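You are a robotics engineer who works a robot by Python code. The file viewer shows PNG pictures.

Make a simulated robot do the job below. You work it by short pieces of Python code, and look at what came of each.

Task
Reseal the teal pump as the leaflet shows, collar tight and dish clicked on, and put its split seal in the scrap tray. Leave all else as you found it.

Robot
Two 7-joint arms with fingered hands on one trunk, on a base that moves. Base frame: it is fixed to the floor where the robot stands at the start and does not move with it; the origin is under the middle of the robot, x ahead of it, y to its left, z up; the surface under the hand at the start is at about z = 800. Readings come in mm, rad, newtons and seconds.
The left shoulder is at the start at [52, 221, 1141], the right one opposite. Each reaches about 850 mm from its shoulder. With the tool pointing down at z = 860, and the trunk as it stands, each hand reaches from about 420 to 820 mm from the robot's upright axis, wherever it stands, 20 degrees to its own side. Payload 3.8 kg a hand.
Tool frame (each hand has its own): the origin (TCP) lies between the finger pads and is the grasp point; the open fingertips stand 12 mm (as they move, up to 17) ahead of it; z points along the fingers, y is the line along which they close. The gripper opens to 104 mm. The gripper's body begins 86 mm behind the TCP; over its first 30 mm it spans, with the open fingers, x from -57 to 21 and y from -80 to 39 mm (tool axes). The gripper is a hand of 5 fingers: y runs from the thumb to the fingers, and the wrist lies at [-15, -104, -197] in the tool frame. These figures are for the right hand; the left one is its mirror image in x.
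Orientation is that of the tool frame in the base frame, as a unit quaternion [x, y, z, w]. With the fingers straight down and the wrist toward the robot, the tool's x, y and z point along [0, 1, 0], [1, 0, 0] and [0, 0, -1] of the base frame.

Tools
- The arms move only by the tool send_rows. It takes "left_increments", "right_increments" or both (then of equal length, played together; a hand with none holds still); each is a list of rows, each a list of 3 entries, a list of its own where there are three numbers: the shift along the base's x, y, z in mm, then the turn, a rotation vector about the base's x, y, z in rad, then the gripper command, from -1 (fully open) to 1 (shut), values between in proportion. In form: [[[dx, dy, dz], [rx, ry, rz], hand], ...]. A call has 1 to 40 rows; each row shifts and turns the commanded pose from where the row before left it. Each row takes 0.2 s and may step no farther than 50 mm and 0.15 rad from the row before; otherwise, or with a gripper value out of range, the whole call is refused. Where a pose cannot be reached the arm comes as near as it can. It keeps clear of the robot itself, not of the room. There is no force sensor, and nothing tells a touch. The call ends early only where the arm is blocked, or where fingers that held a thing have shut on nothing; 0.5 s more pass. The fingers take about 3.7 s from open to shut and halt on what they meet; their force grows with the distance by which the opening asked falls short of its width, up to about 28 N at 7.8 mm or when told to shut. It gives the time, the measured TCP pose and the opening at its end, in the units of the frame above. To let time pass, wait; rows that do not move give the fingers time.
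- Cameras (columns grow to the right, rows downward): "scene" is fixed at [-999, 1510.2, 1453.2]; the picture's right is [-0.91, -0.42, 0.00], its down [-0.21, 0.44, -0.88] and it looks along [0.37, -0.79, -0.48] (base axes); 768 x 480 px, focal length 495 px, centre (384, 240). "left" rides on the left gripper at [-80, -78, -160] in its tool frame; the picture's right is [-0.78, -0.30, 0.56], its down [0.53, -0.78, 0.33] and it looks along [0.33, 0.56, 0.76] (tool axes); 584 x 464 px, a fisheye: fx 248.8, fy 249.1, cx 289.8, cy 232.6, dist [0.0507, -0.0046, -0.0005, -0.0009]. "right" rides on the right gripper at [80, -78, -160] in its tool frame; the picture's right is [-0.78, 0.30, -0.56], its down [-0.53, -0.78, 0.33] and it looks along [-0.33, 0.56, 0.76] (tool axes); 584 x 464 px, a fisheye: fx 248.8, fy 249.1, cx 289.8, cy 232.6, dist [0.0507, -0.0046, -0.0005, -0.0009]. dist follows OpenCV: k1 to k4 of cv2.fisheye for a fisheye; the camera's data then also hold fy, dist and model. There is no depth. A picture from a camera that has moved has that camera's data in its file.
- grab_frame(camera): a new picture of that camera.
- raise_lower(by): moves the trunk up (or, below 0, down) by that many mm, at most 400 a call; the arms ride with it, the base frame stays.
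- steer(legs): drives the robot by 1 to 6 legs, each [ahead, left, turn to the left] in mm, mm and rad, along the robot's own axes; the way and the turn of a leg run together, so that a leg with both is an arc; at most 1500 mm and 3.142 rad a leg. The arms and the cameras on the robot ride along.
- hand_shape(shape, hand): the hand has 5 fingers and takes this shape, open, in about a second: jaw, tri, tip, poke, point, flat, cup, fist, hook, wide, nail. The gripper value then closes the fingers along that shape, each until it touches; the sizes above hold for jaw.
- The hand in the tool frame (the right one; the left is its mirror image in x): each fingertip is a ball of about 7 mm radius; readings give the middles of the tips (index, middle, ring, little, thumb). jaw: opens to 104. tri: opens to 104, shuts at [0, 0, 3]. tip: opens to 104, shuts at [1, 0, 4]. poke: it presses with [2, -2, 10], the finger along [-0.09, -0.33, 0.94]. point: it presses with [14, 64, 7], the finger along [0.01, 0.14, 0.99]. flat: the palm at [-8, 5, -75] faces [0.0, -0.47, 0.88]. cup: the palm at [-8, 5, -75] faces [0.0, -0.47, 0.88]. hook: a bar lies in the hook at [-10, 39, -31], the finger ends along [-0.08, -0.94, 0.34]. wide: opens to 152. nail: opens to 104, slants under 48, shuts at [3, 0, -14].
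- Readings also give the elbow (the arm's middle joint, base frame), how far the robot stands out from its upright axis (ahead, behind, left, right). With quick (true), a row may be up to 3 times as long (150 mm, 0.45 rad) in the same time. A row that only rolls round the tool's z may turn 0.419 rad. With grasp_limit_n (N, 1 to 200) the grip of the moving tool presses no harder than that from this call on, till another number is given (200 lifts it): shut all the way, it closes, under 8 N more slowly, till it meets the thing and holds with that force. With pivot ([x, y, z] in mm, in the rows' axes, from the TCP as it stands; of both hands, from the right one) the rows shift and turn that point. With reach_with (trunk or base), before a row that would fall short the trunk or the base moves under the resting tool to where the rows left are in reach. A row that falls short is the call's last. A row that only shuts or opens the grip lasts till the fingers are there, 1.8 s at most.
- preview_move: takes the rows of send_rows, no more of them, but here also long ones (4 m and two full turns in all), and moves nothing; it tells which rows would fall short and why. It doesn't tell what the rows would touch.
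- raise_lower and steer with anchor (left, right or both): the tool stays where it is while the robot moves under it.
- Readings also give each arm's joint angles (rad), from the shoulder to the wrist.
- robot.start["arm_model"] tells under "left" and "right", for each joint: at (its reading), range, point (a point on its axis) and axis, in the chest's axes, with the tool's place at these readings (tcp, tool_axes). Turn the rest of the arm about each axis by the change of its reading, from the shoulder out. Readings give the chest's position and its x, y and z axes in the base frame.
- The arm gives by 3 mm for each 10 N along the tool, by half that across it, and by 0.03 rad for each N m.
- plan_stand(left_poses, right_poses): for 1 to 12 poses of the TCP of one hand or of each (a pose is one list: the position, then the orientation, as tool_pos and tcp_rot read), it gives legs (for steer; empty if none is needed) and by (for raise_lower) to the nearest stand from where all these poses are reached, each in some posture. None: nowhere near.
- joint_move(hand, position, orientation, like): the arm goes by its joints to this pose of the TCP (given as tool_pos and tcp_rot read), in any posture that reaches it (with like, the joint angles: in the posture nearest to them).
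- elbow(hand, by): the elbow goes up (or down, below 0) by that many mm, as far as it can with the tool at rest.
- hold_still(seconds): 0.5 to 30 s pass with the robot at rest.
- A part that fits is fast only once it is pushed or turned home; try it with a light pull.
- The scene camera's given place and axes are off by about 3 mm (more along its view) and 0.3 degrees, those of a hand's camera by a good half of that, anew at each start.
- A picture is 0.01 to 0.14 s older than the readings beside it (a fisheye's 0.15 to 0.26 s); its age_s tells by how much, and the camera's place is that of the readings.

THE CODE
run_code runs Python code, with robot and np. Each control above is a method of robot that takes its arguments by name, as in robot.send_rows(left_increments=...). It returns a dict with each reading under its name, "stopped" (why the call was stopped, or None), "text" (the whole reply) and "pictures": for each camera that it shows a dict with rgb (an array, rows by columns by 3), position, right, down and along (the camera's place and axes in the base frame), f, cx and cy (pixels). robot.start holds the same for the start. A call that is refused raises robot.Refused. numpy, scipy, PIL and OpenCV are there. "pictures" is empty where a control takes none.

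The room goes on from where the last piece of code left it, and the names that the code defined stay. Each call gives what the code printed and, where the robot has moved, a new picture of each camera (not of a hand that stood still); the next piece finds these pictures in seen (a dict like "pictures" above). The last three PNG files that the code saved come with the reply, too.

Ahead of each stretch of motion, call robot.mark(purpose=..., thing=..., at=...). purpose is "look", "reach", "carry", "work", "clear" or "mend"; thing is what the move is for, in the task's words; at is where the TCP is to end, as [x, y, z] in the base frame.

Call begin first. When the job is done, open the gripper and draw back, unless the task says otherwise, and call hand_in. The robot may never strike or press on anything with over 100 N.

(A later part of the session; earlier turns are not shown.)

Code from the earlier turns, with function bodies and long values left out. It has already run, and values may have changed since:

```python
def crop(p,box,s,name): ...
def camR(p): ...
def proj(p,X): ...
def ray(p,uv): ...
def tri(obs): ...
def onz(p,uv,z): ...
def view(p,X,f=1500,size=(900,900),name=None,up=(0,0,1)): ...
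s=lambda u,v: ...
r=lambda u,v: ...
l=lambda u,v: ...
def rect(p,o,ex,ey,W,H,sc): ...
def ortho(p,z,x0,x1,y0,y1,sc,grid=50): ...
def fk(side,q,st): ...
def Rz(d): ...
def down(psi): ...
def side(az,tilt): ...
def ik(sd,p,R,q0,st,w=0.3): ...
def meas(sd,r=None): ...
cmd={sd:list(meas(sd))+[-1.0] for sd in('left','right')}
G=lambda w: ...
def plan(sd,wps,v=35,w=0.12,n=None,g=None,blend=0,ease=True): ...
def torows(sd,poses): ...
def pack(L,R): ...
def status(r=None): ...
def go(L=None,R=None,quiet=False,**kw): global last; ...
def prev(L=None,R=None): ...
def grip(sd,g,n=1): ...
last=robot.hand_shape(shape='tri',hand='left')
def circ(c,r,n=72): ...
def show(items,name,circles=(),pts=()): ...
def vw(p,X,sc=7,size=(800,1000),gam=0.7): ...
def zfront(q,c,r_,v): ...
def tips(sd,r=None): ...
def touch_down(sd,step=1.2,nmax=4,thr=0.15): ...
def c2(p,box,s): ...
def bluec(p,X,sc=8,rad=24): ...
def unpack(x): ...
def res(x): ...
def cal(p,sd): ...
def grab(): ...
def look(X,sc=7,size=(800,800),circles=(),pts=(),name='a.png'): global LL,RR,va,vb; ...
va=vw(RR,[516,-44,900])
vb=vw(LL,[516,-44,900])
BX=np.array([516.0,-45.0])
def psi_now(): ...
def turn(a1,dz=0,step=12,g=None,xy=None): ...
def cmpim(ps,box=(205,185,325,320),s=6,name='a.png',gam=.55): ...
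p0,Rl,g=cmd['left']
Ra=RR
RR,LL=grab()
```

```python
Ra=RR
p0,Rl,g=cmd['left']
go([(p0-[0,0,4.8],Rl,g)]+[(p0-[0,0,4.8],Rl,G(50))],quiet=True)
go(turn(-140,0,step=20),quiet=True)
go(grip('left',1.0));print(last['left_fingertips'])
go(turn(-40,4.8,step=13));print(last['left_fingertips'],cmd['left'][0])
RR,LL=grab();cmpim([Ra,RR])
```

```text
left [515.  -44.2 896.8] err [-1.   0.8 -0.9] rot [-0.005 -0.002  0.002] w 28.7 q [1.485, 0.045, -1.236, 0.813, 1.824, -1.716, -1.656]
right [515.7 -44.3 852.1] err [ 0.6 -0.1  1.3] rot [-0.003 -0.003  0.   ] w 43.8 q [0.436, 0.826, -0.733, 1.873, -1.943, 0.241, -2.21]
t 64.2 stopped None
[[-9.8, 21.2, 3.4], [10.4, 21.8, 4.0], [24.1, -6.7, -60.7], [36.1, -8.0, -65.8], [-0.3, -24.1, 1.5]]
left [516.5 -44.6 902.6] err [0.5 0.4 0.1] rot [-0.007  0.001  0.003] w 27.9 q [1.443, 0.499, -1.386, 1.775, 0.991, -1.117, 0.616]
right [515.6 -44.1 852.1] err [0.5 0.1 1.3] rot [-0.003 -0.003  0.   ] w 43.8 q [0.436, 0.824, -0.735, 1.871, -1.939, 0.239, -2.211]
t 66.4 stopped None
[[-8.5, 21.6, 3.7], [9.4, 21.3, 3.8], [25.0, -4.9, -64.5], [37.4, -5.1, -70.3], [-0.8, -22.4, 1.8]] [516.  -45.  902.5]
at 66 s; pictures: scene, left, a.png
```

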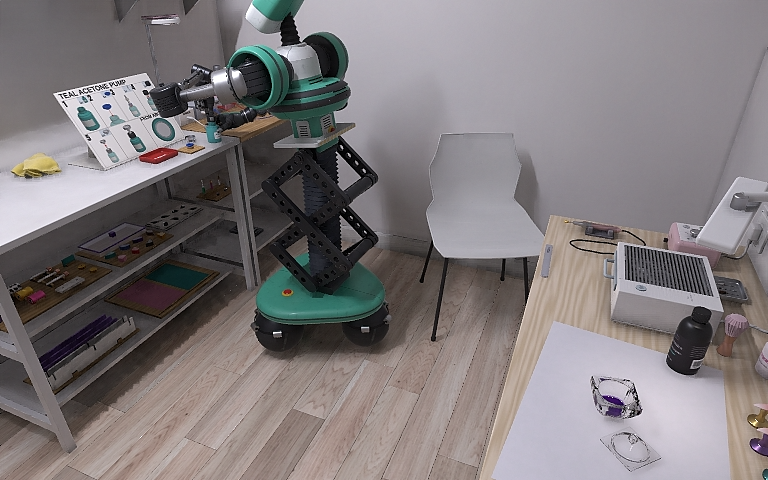

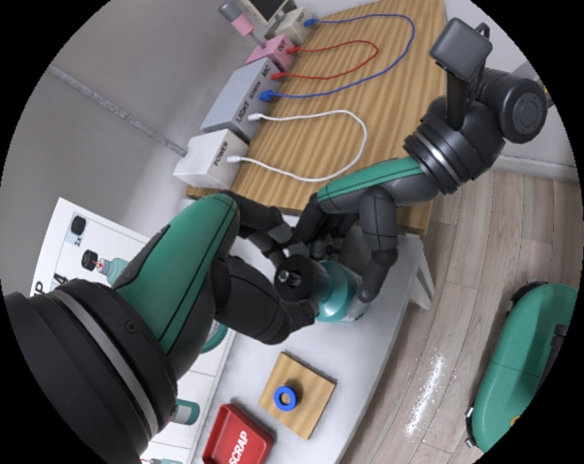

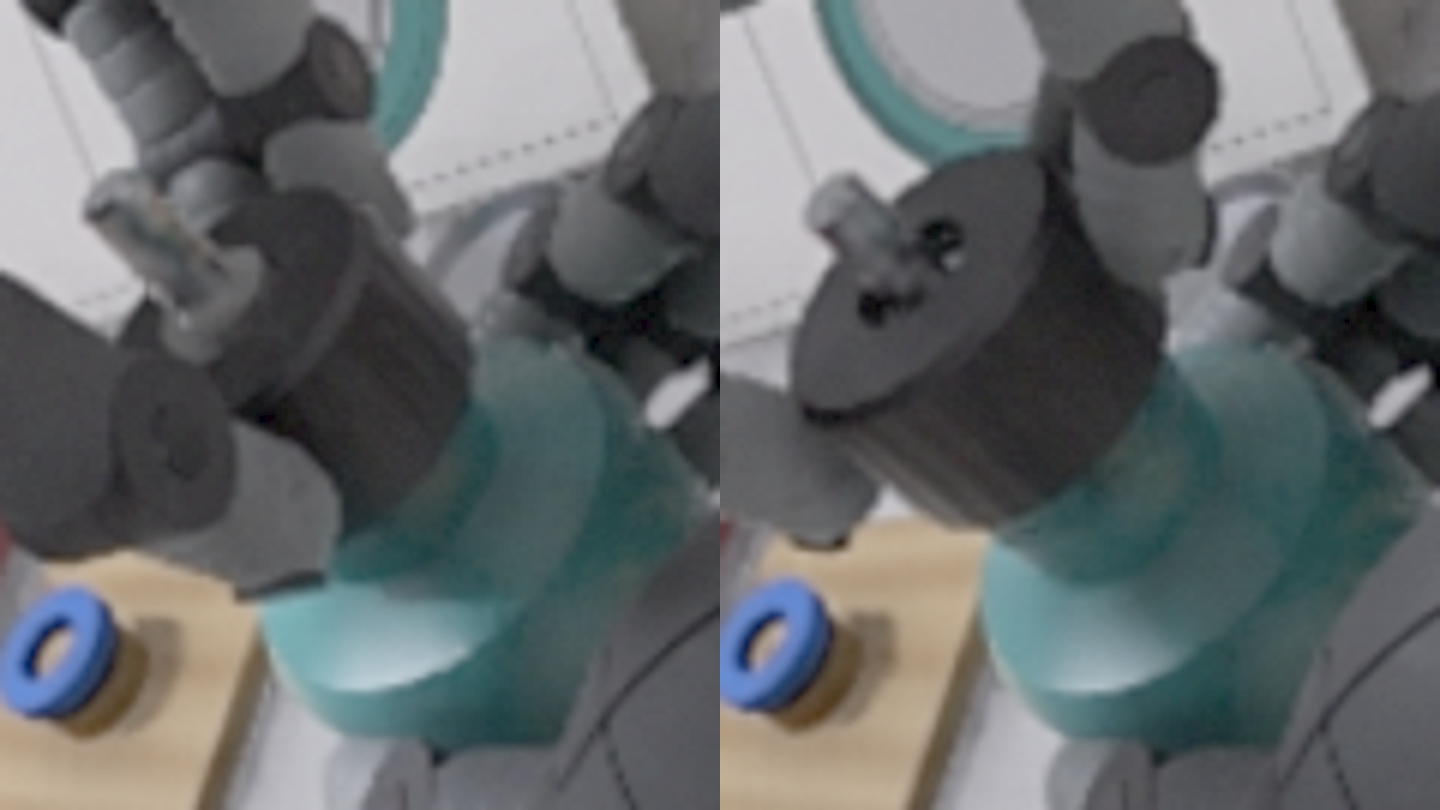

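```python
CP=np.array([606,92.])
robot.mark(purpose='carry',thing='collar',at=[*CP,817])
Rfree=RR
go(plan('left',[(np.r_[BX,952],None)],v=9))
look(np.r_[BX,915],sc=9,size=(800,1000))
```

```text
left [515.5 -44.7 953. ] err [-0.5  0.3  1. ] rot [-0.003  0.001 -0.001] w 28.2 q [1.538, 0.492, -1.346, 1.784, 1.089, -1.192, 0.606]
right [515.6 -44.2 852.1] err [ 0.5 -0.   1.3] rot [-0.003 -0.003  0.   ] w 43.8 q [0.433, 0.824, -0.728, 1.876, -1.95, 0.244, -2.204]
t 68.2 stopped None
at 68 s; pictures: scene, left, a.png
```

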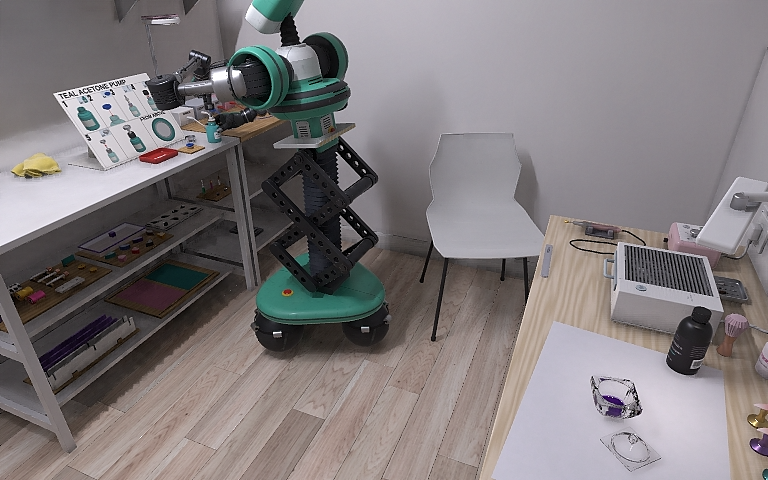

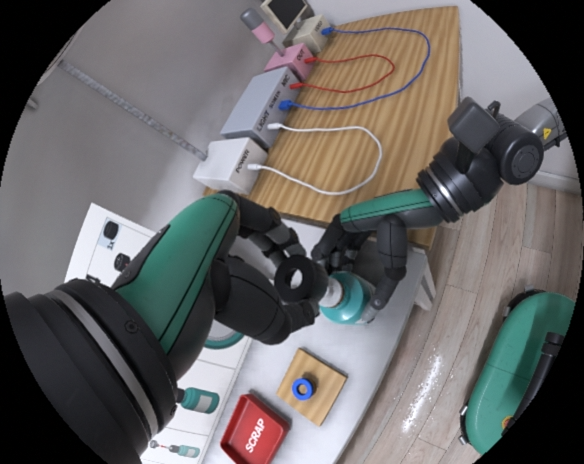

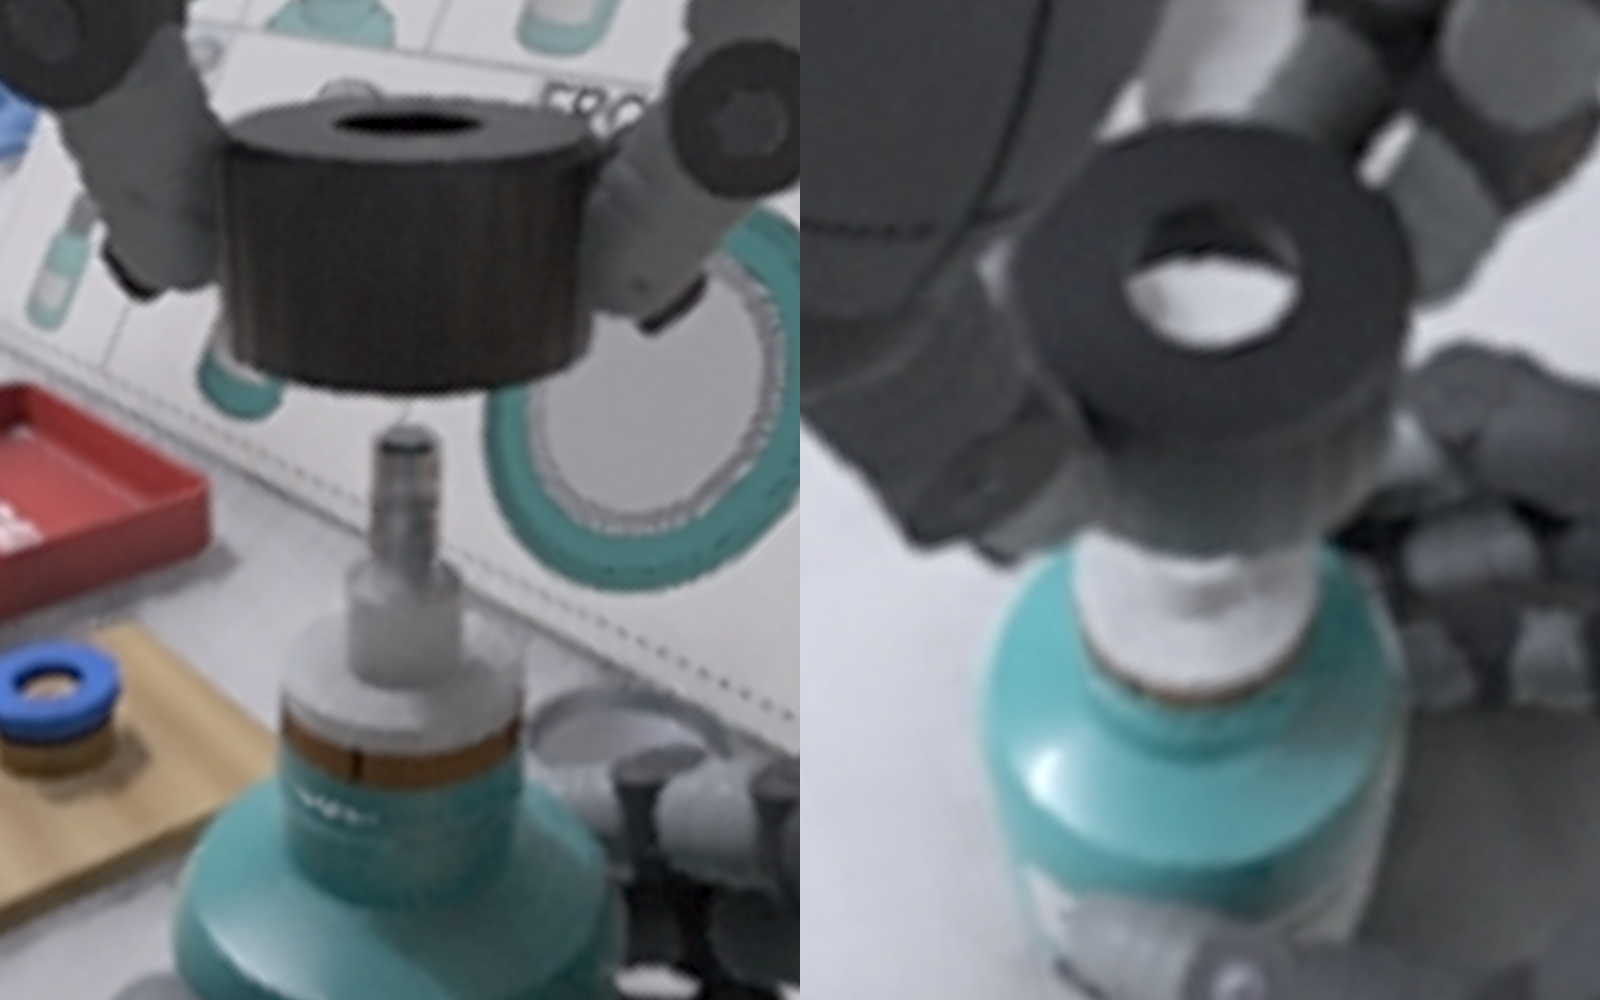

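```python
Rstack=RR
for nm,r_,v in [('collar top',18.3,160),('collar bottom',18.3,393),('spigot top',0,436),('boss top',6.5,600),('boss bottom',6.5,687),('flange top',14,735),('seal top',14,755),('neck top',14,789),('neck bottom',14,908)]:
    print(nm,zfront(va,BX,r_,v))
zb=zfront(va,BX,18.3,393);off=953-zb;print('off',off)
zs=800.5+off
Lp=plan('left',[([575,40,950],down(-55)),(np.r_[CP,890],down(-60)),(np.r_[CP,zs+5],down(-60))],v=30,blend=1)
Lp+=[(np.r_[CP,z],Lp[-1][1],1.0) for z in(zs+2,zs)]
go(Lp);print(last['left_fingertips'])
look(np.r_[CP,815],sc=7)
```

```text
collar top 956.0
collar bottom 934.3
spigot top 922.7
boss top 905.9
boss bottom 894.8
flange top 893.4
seal top 890.8
neck top 886.3
neck bottom 869.7
off 18.700000000000045
left [604.5  92.7 818. ] err [-1.5  0.7 -1.2] rot [ 0.002 -0.001  0.002] w 27.9 q [1.285, 0.609, -1.265, 1.302, 1.513, -0.934, -0.503]
right [515.5 -44.3 852.1] err [ 0.4 -0.1  1.3] rot [-0.002  0.     0.001] w 43.8 q [0.433, 0.824, -0.73, 1.874, -1.948, 0.244, -2.204]
t 71.3 stopped None
[[-6.6, 22.0, 3.8], [9.4, 21.3, 3.8], [25.0, -4.9, -64.5], [37.4, -5.1, -70.3], [1.1, -22.5, 1.4]]
at 71 s; pictures: scene, left, a.png
```

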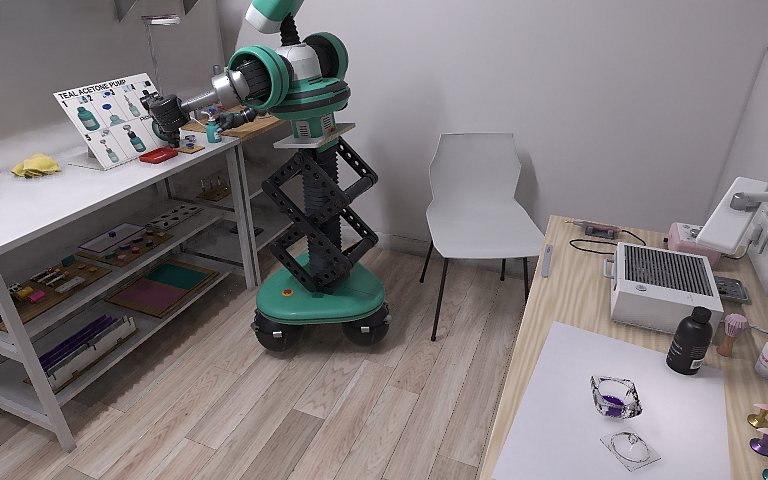

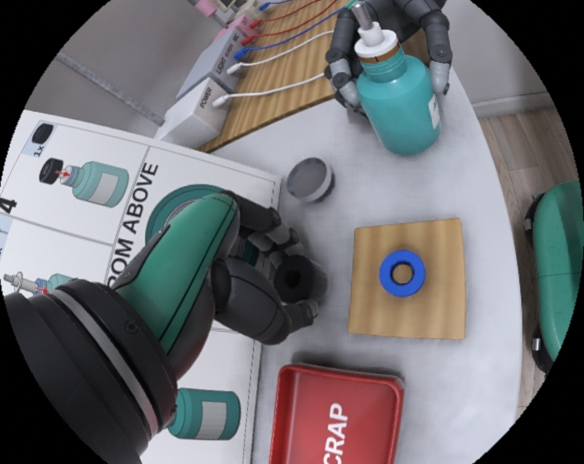

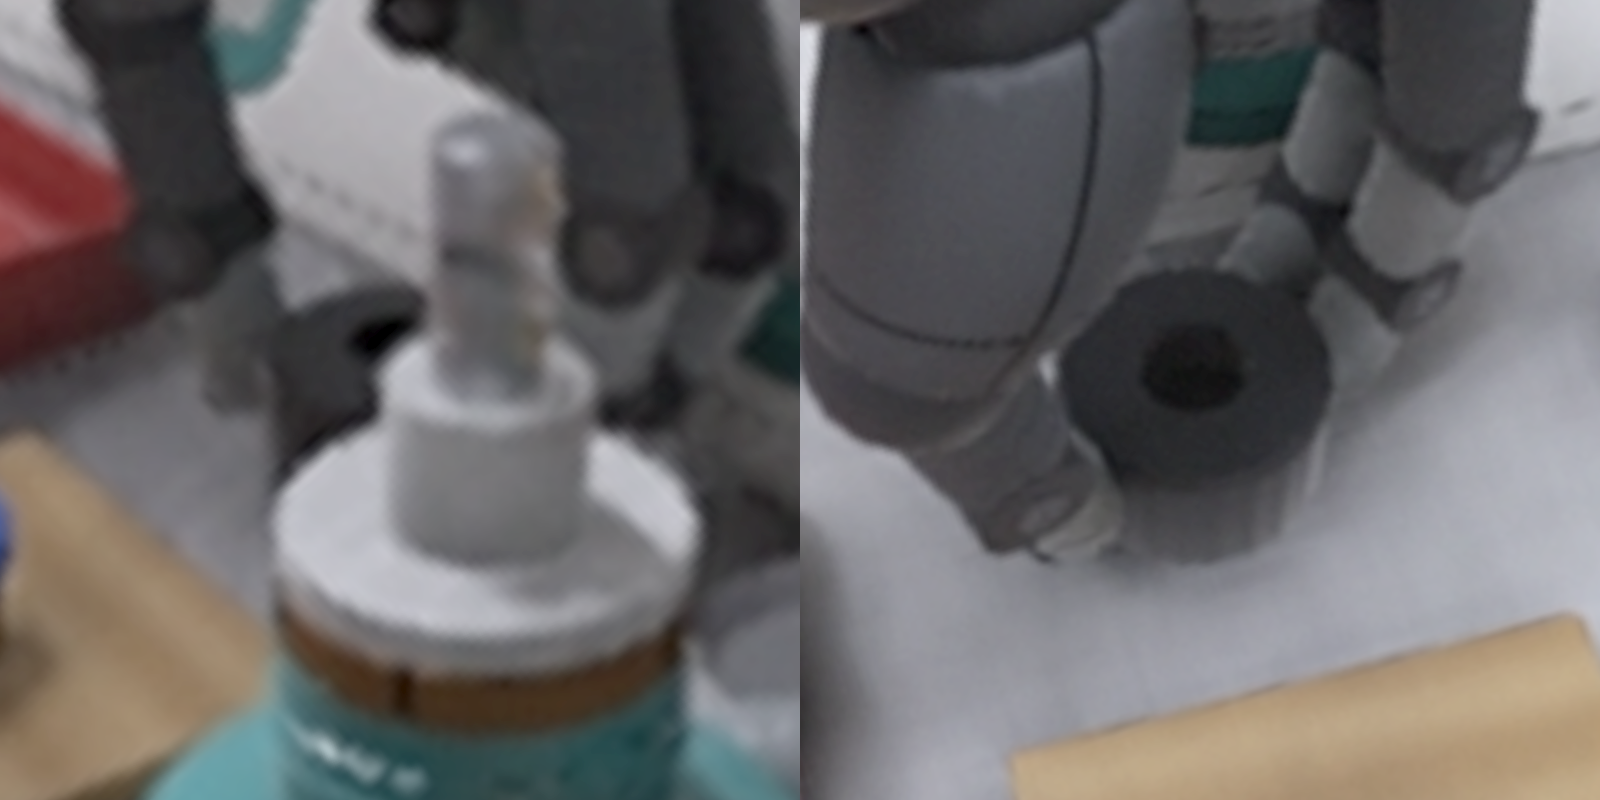

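```python
collar_park=cmd['left'][0].copy();Lpark=LL
robot.mark(purpose='clear',thing='collar and bottle',at=[595,98,865])
p,R_,g=cmd['right']
go(grip('left',1.0)+grip('left',G(52)),[(p-[0,0,1],R_,g),(p-[0,0,1],R_,G(80))])
Rp=plan('right',[(np.r_[BX+[0,-8],895],side(85,30)),(np.r_[BX,950],down(60))],w=.14,blend=1,g=G(90))
Lp=plan('left',[(np.r_[CP,850],None),([595,98,868],None)],v=14,blend=1)
print(len(Rp));prev(Lp,Rp)
look(np.r_[BX,870],sc=6)
```

```text
left [604.8  92.5 818.2] err [-1.2  0.5 -1. ] rot [ 0.001 -0.004  0.002] w 52.0 q [1.286, 0.609, -1.265, 1.302, 1.513, -0.934, -0.503]
right [515.1 -43.8 849. ] err [ 0.   0.4 -0.8] rot [-0.002  0.     0.001] w 80.6 q [0.436, 0.824, -0.735, 1.871, -1.941, 0.239, -2.211]
t 73.1 stopped None
15
right hand would fall short: row 13, 14 (row 13: joint 7 at its end (1 is at the shoulder); short by 5.0 mm and 0.122 rad; another posture of the arm reaches the last pose; with reach_with the robot looks for a place from which the rows are in reach)
left fingertips at the last pose, as now bent (base frame): [[605.0, 66.0, 864.0], [619.0, 74.0, 864.0], [613.0, 117.0, 925.0], [623.0, 124.0, 930.0], [577.0, 129.0, 865.0]]
right fingertips at the last pose, as now bent (base frame): [[534.0, -1.0, 946.0], [549.0, -10.0, 946.0], [564.0, -17.0, 950.0], [577.0, -25.0, 965.0], [492.0, -87.0, 947.0]]
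at 73 s; pictures: scene, right, left, a.png
```

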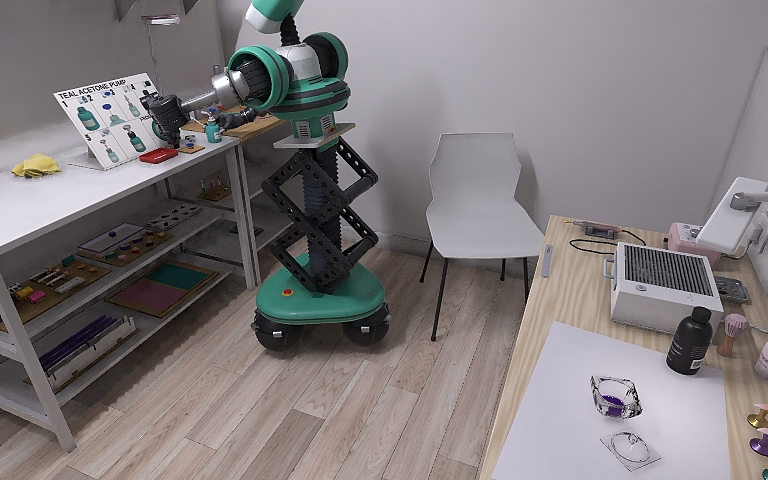

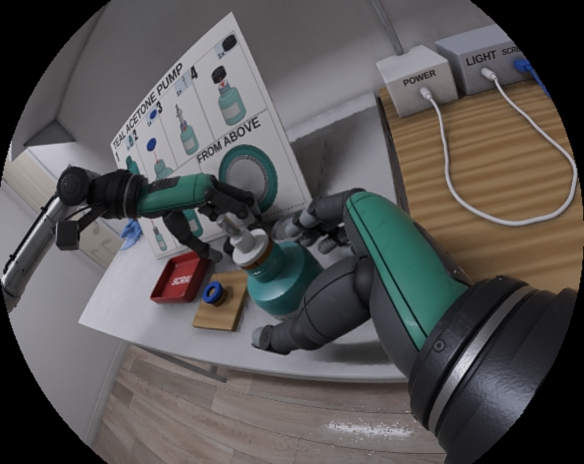

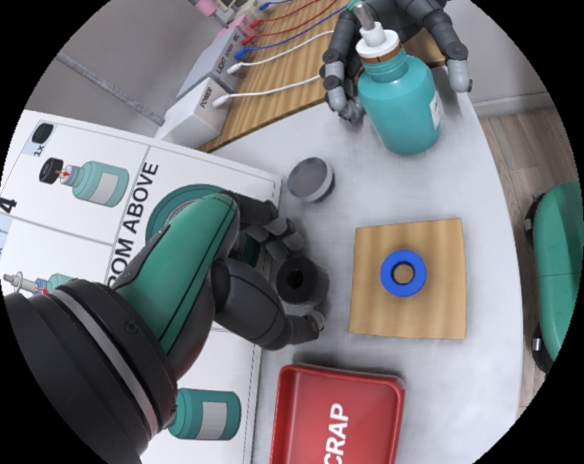

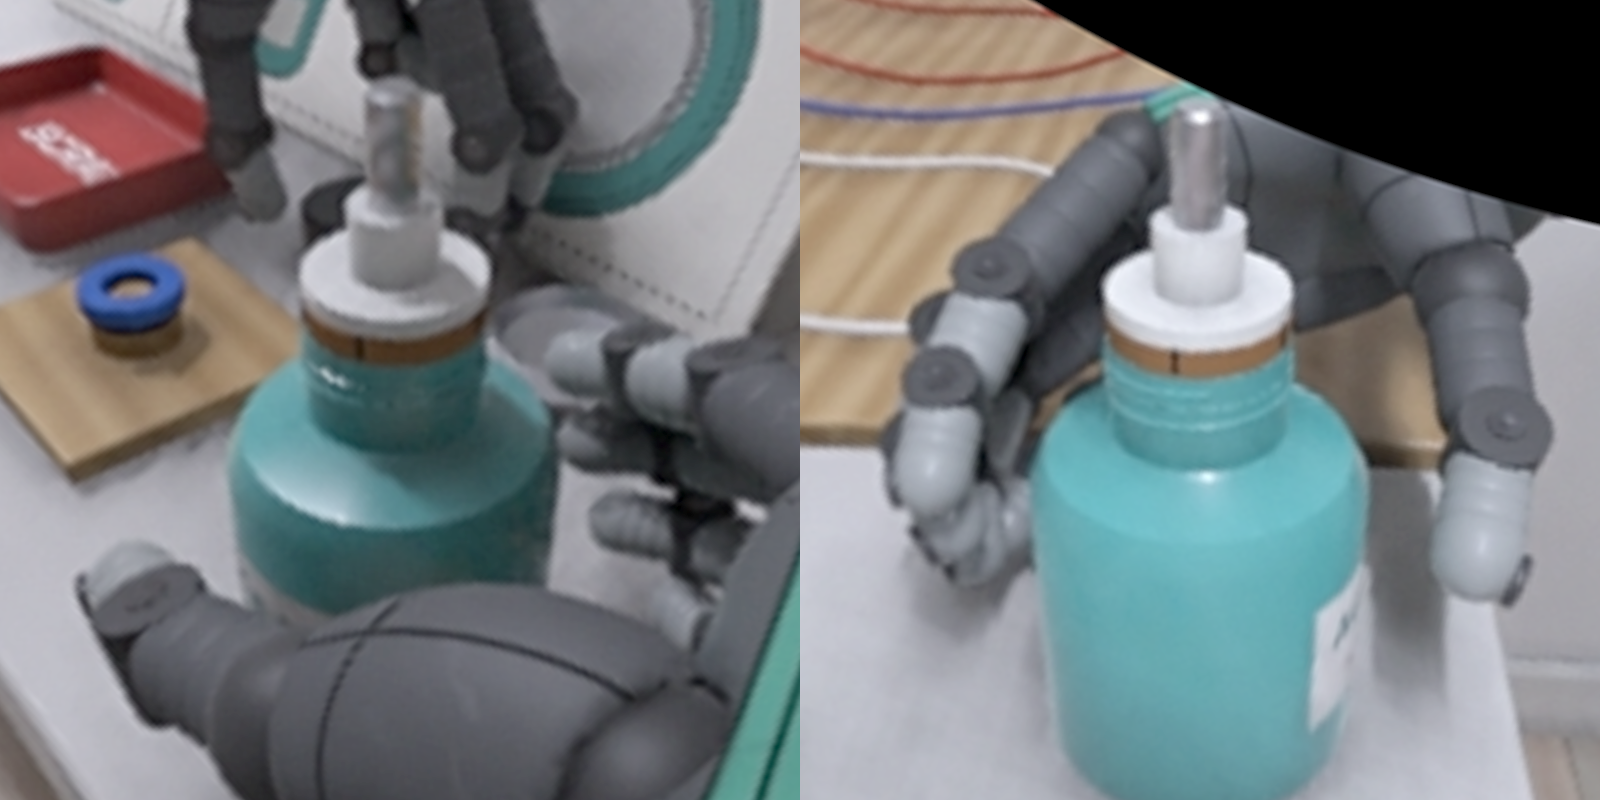

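```python
print(last['right_fingertips'])
print('spigot top',tri([(va,(393,89)),(vb,(398,108))]),'flange',tri([(va,(395,272)),(vb,(398,286))]))
Xf,_=tri([(va,(395,272)),(vb,(398,286))])
for nm,r_,v1,v2 in [('flange top',14,322,333),('seal top',14,340,351),('neck top',14,365,378)]:
    print(nm,zfront(va,Xf,r_,v1),zfront(vb,Xf,r_,v2))
Rside,Lside=RR,LL
for ps in (15,25,35):
    Rp=plan('right',[(np.r_[BX+[0,-12],895],side(85,30)),(np.r_[BX,945],down(ps)),(np.r_[BX,905],None),(np.r_[BX,1010],None),([540,-190,1010],None),([540,-200,930],None)],v=48,w=.145,g=G(90))
    print(ps,len(Rp));prev(Lp,Rp)
vr=vw(RR,[524,86,822],sc=10,size=(700,600));vs=vw(LL,[524,86,822],sc=10,size=(700,600));show([vr,vs],'a.png')
```

```text
[[6.1, 47.6, 3.7], [-11.1, 47.2, 4.5], [-27.9, 47.7, -0.1], [-42.6, 47.6, -15.2], [-0.5, -47.6, 2.5]]
spigot top (array([516.5, -41.8, 921.8]), array([-4.1,  4.6, -4.2, -4.5])) flange (array([516.4, -42.5, 892.9]), array([-2.5,  2.1, -2.5, -2. ]))
flange top 893.2 892.3
seal top 890.1 889.3
neck top 885.6 884.6
15 19
every row is in reach
left fingertips at the last pose, as now bent (base frame): [[605.0, 66.0, 864.0], [619.0, 74.0, 864.0], [613.0, 117.0, 925.0], [623.0, 124.0, 930.0], [577.0, 129.0, 865.0]]
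right fingertips at the last pose, as now bent (base frame): [[584.0, -182.0, 926.0], [588.0, -199.0, 926.0], [594.0, -215.0, 930.0], [598.0, -229.0, 945.0], [494.0, -213.0, 927.0]]
25 20
every row is in reach
left fingertips at the last pose, as now bent (base frame): [[605.0, 66.0, 864.0], [619.0, 74.0, 864.0], [613.0, 117.0, 925.0], [623.0, 124.0, 930.0], [577.0, 129.0, 865.0]]
right fingertips at the last pose, as now bent (base frame): [[580.0, -175.0, 926.0], [587.0, -190.0, 926.0], [595.0, -205.0, 930.0], [602.0, -219.0, 945.0], [496.0, -221.0, 927.0]]
35 20
every row is in reach
left fingertips at the last pose, as now bent (base frame): [[605.0, 66.0, 864.0], [619.0, 74.0, 864.0], [613.0, 117.0, 925.0], [623.0, 124.0, 930.0], [577.0, 129.0, 865.0]]
right fingertips at the last pose, as now bent (base frame): [[575.0, -168.0, 927.0], [585.0, -182.0, 927.0], [595.0, -195.0, 931.0], [604.0, -207.0, 946.0], [501.0, -227.0, 928.0]]
at 73 s; pictures: scene, a.png
```

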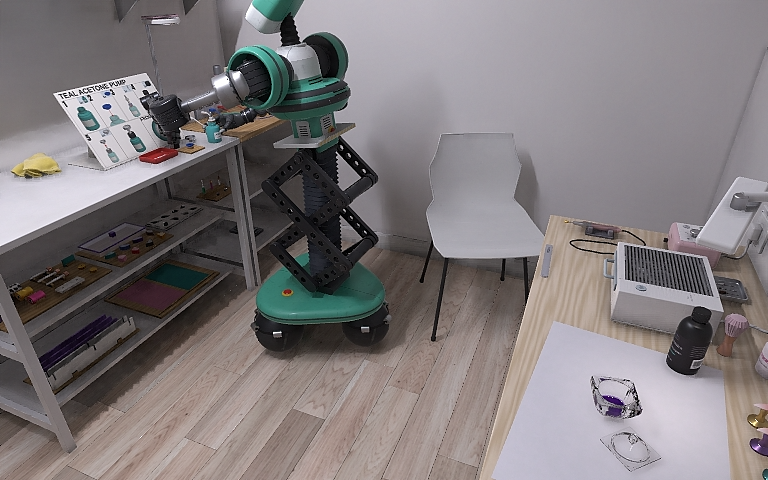

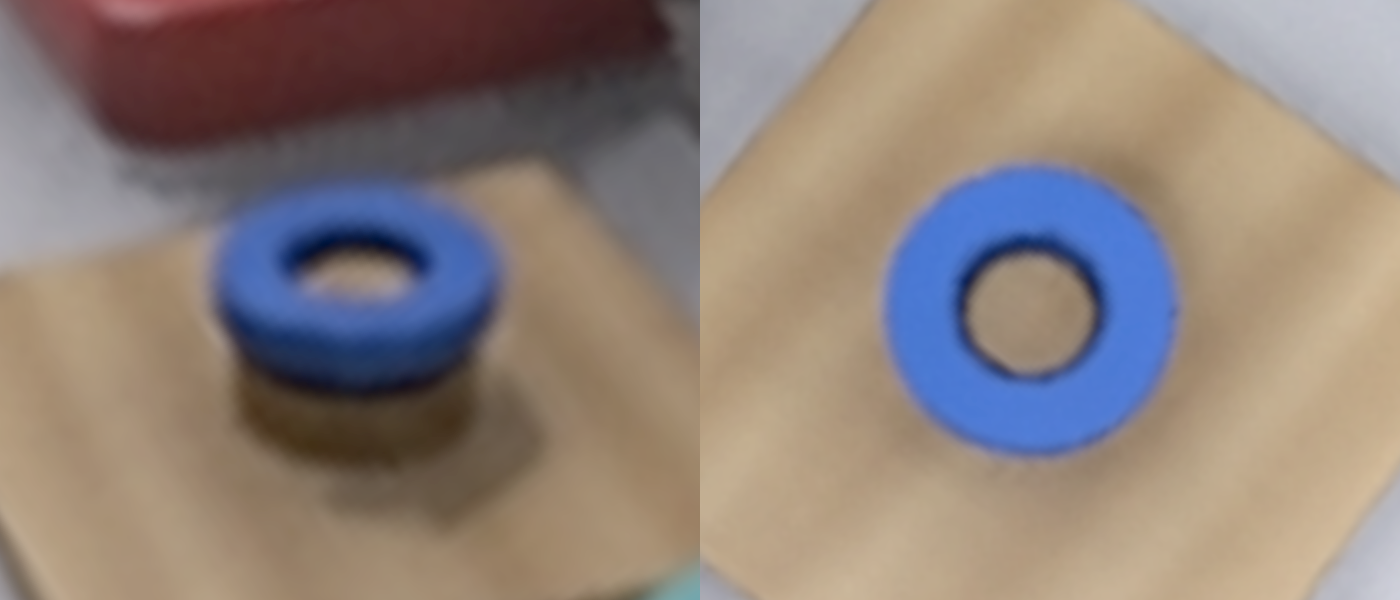

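```python
NS,e=tri([(vr,(357,262)),(vs,(331,309))]);print('new seal',NS,e)
for nm,r_,v in [('top',14.5,338),('flange bottom',14.5,375),('plug bottom',11,397),('pedestal bottom',12,465)]: print(nm,zfront(vr,NS,r_,v))
BX=np.array([516.0,-43.5])
robot.mark(purpose='reach',thing='pump stem',at=[*BX,906])
Rp=plan('right',[(np.r_[BX+[0,-12],895],side(85,30)),(np.r_[BX,940],down(35))],w=.14,blend=1,g=G(100))
go(Lp,Rp)
last=robot.hand_shape(shape='tri',hand='right');cmd['right'][2]=-1.;print(last['right_fingertips'])
look(np.r_[BX,895],sc=8)
```

```text
new seal [525.   88.3 824.8] [-5.8  1.5 -3.5 -4.7]
top 824.9
flange bottom 820.7
plug bottom 815.9
pedestal bottom 808.5
left [594.7  98.6 867.3] err [-0.3  0.6 -0.7] rot [ 0.002 -0.001  0.002] w 52.0 q [1.335, 0.679, -1.229, 1.422, 1.515, -1.016, -0.426]
right [516.  -44.7 939.9] err [ 0.  -1.2 -0.1] rot [ 0.  0. -0.] w 95.3 q [1.194, 0.661, -0.99, 1.939, -2.182, 1.347, -2.67]
t 76.2 stopped None
[[8.3, 57.3, 4.0], [-9.2, 59.3, 3.8], [-26.0, -7.1, -52.3], [-37.3, -9.1, -56.0], [0.2, -58.9, 1.9]]
at 77 s; pictures: scene, right, left, a.png
```

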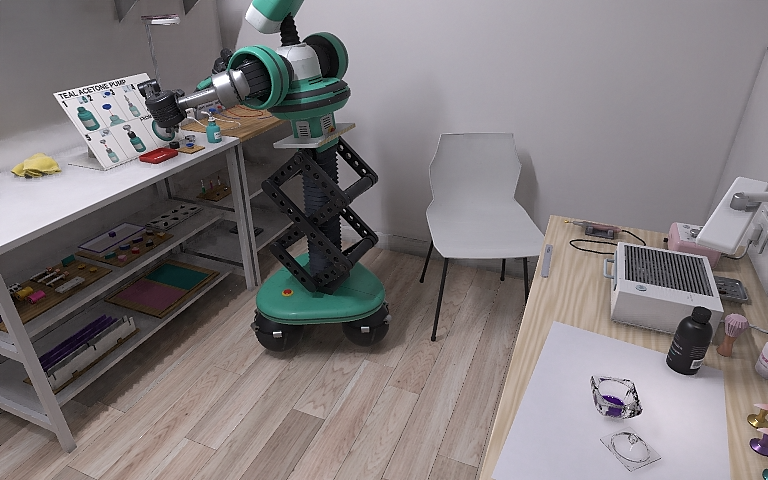

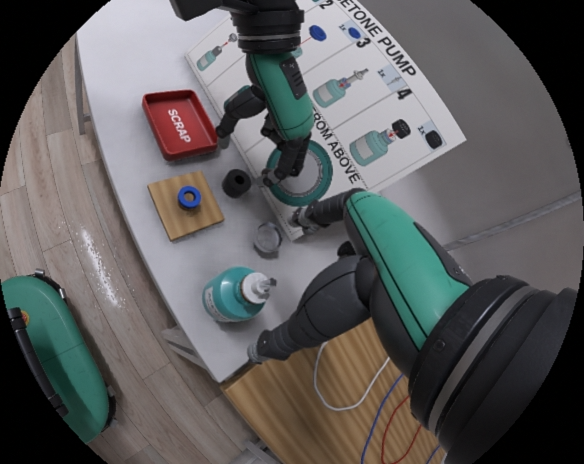

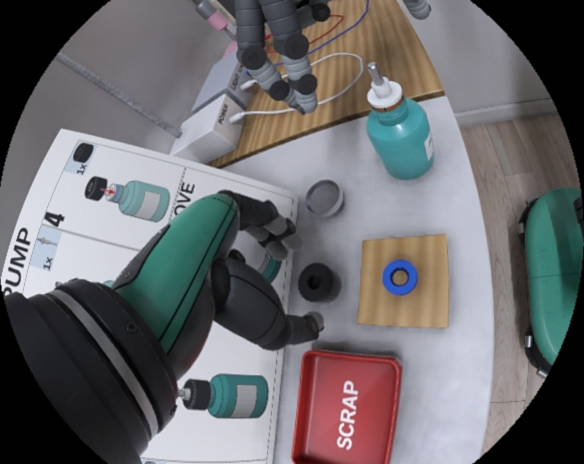

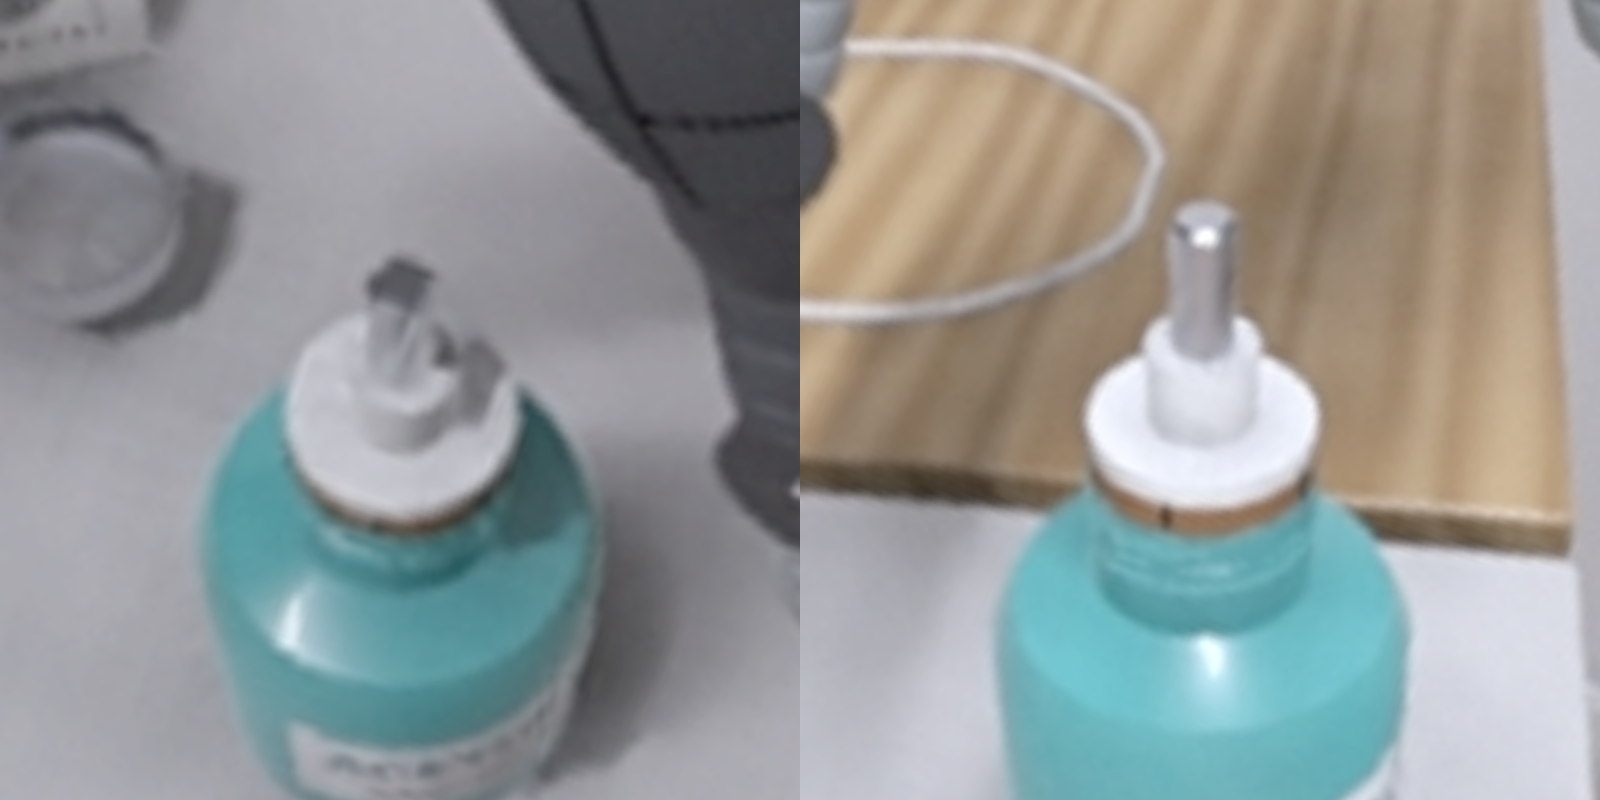

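```python
print('spigot top',tri([(va,(399,280)),(vb,(405,218))]));Xf,e=tri([(va,(403,408)),(vb,(403,413))]);print(Xf,e)
BX=Xf[:2].copy()
Rr=down(35);pg=np.r_[BX,905.5]-Rr@[-0.3,1.0,0]
Rp=plan('right',[(pg,None)],v=8,g=G(30));Rp+=[Rp[-1]]*2
go(R=Rp);print(last['right_fingertips'])
look(np.r_[BX,895],sc=8,pts=tips('right')[[0,1,4]])
```

```text
spigot top (array([515.9, -43.3, 922.2]), array([-0.2,  5.4, -4.4, -3.5]))
[515.8 -43.8 892.8] [-0.1  1.2 -1.  -0.7]
left [594.7  98.7 867.3] err [-0.3  0.7 -0.7] rot [ 0.001 -0.004  0.002] w 52.0 q [1.335, 0.679, -1.229, 1.422, 1.515, -1.016, -0.426]
right [515.8 -44.9 904.5] err [ 1.  -0.8 -1. ] rot [ 0.002 -0.001 -0.002] w 28.5 q [1.138, 0.675, -1.026, 1.936, -2.236, 1.279, -2.667]
t 81.1 stopped None
[[8.8, 22.1, 4.0], [-9.1, 22.0, 4.2], [-25.2, -6.7, -55.9], [-35.9, -8.2, -62.0], [-0.1, -21.0, 2.9]]
at 81 s; pictures: scene, right, a.png
```

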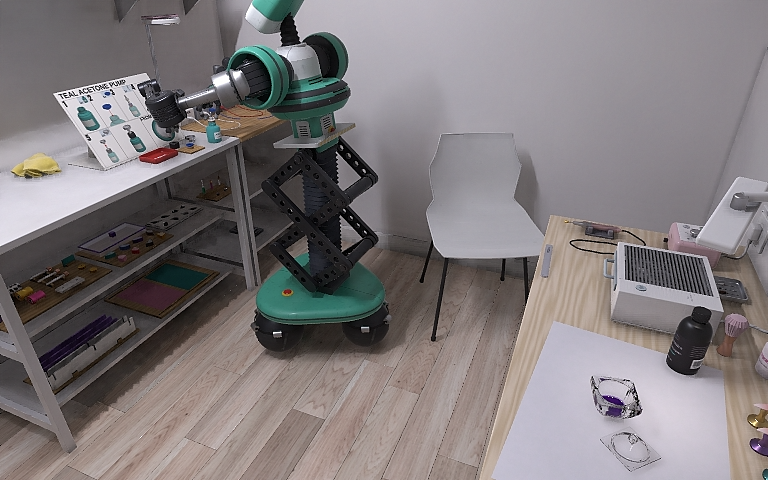

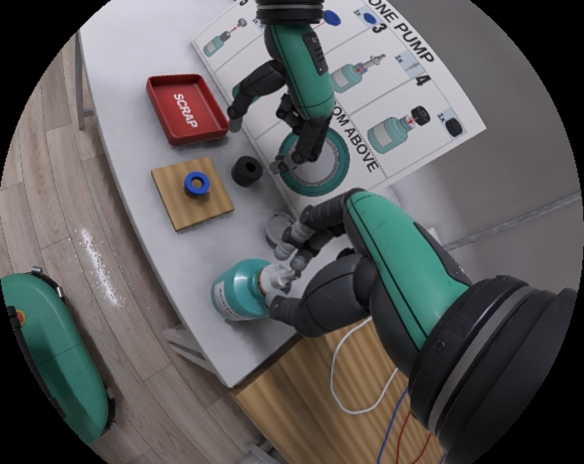

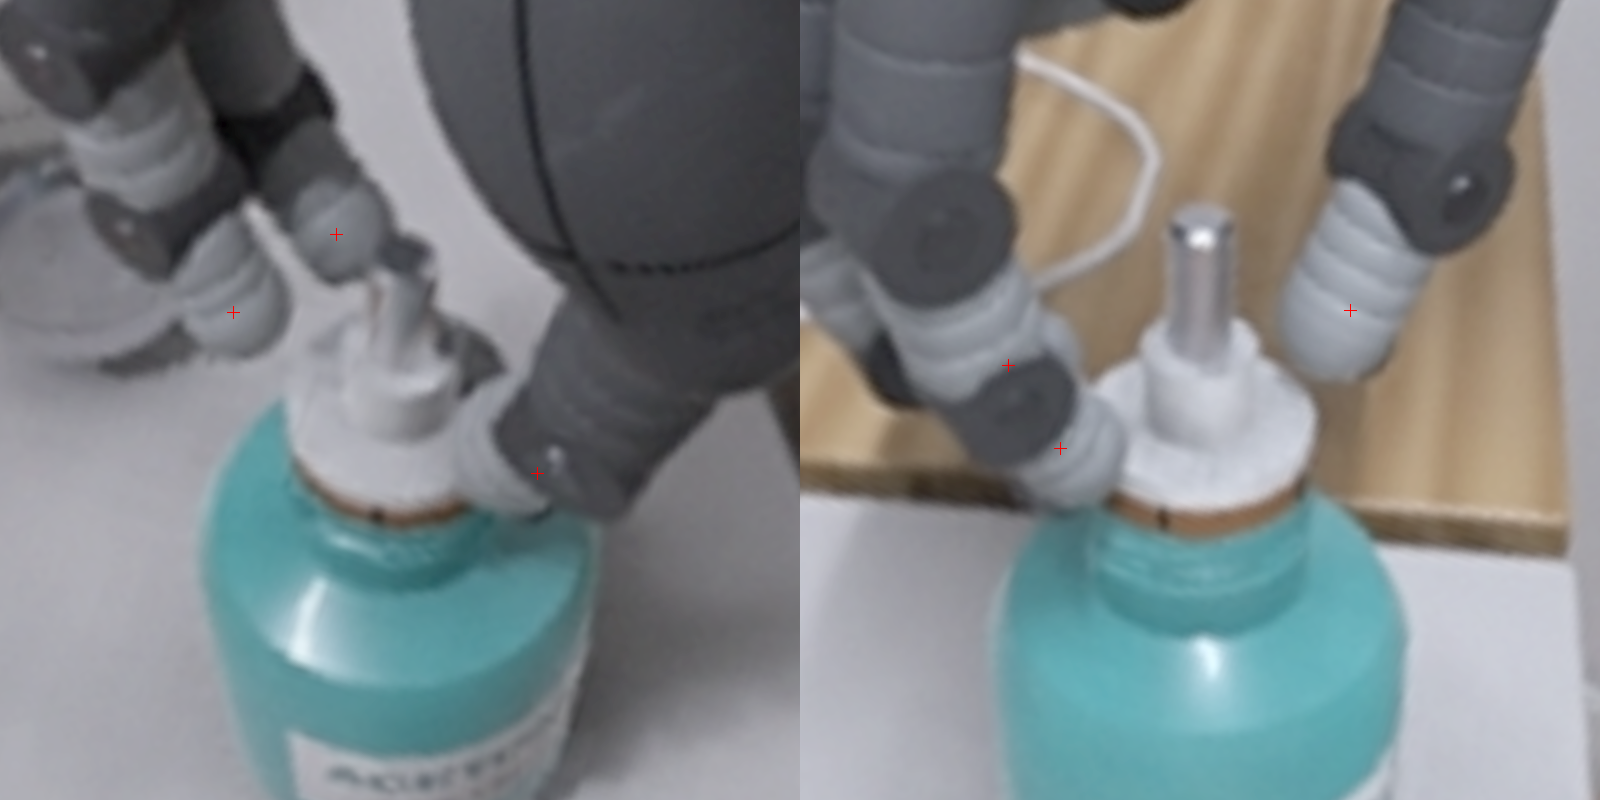

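```python
p,R_,g=cmd['right'];p=p+[-0.6,0.5,1.0]
go(R=[(p,R_,G(22)),(p,R_,1.0),(p,R_,1.0)],grasp_limit_n=7);print(last['right_fingertips'])
stem_cmd=p.copy();stem_meas=meas('right')
look(np.r_[BX,895],sc=8,name='b.png');Rstem0,Lstem0=RR,LL
```

```text
left [594.7  98.6 867.3] err [-0.3  0.6 -0.7] rot [ 0.001 -0.004  0.002] w 52.0 q [1.335, 0.679, -1.229, 1.422, 1.515, -1.016, -0.426]
right [514.8 -45.2 906.7] err [ 0.6 -1.6  0.2] rot [ 0.002 -0.001 -0.002] w 5.6 q [1.14, 0.677, -1.025, 1.937, -2.232, 1.281, -2.667]
t 83.4 stopped None
[[9.1, 9.1, 4.4], [-7.8, 9.0, 4.9], [-24.6, -6.9, -61.5], [-36.1, -7.0, -66.6], [1.7, -12.1, 3.1]]
at 83 s; pictures: scene, right, b.png
```

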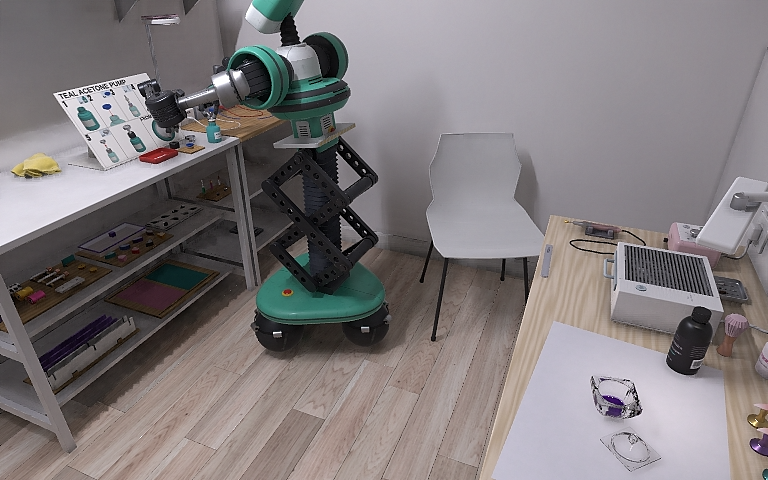

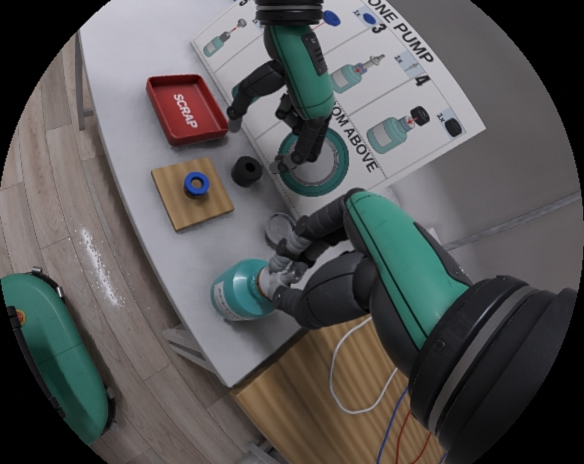

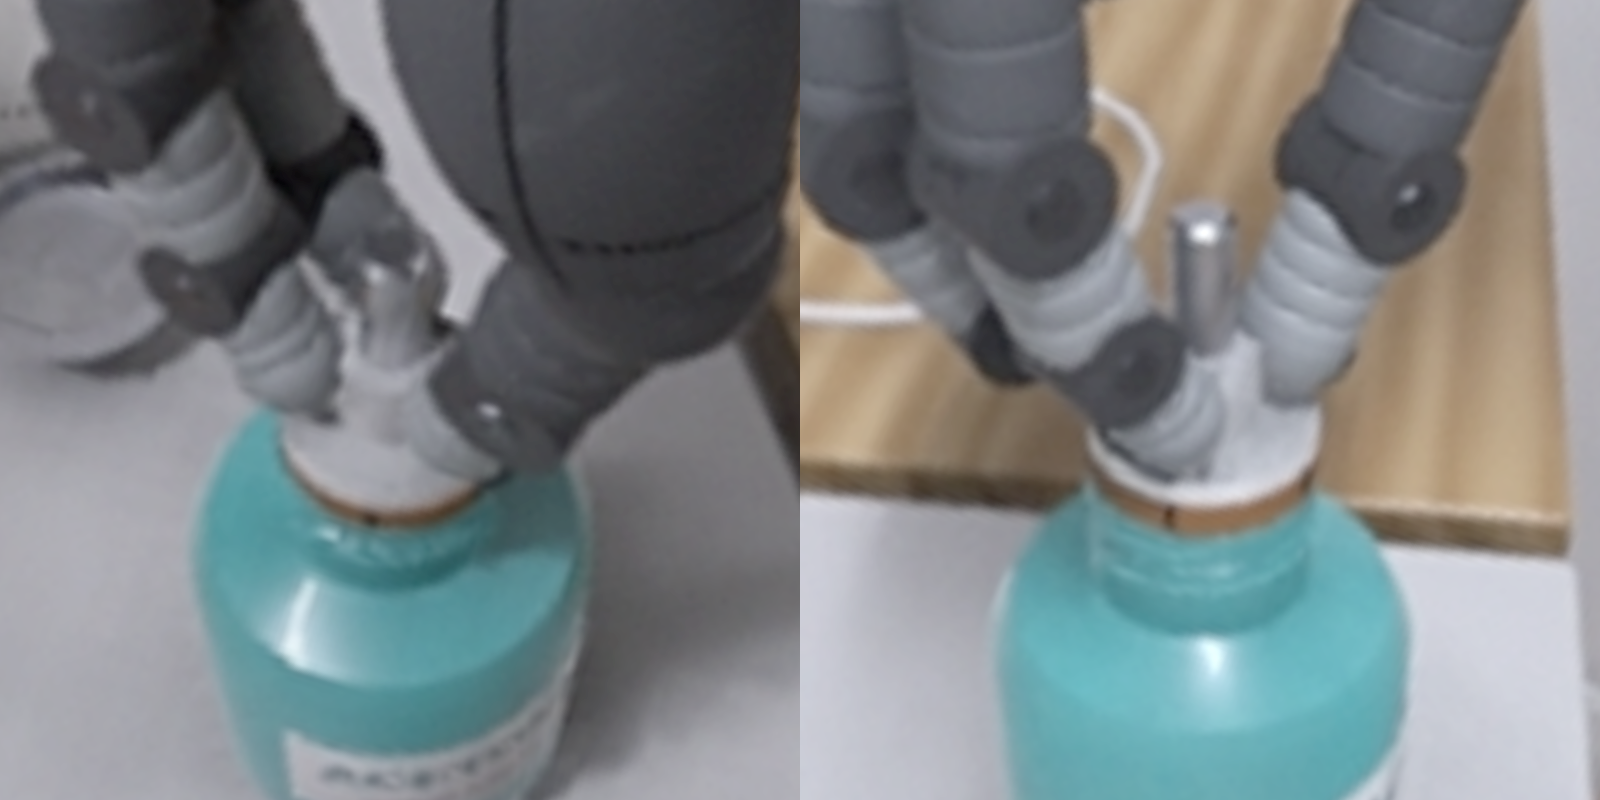

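```python
robot.mark(purpose='carry',thing='pump stem',at=(stem_cmd+[0,0,95]).tolist())
p,R_,g=cmd['right']
go(R=[(p+[0,0,dz],R_,g) for dz in(2,5,8)]);print(last['right_fingertips'])
look(np.r_[BX,895],sc=8)
```

```text
left [594.7  98.7 867.4] err [-0.3  0.7 -0.6] rot [ 0.001 -0.004  0.002] w 52.0 q [1.335, 0.679, -1.229, 1.422, 1.515, -1.016, -0.426]
right [514.1 -44.  913.8] err [-0.1 -0.4 -0.7] rot [-0.001 -0.002 -0.003] w 4.9 q [1.152, 0.674, -1.019, 1.941, -2.222, 1.297, -2.665]
t 84.3 stopped None
[[9.1, 9.1, 4.4], [-7.8, 9.0, 4.9], [-24.7, -4.7, -64.5], [-37.0, -5.7, -69.8], [1.7, -12.1, 3.1]]
at 84 s; pictures: scene, right, a.png
```

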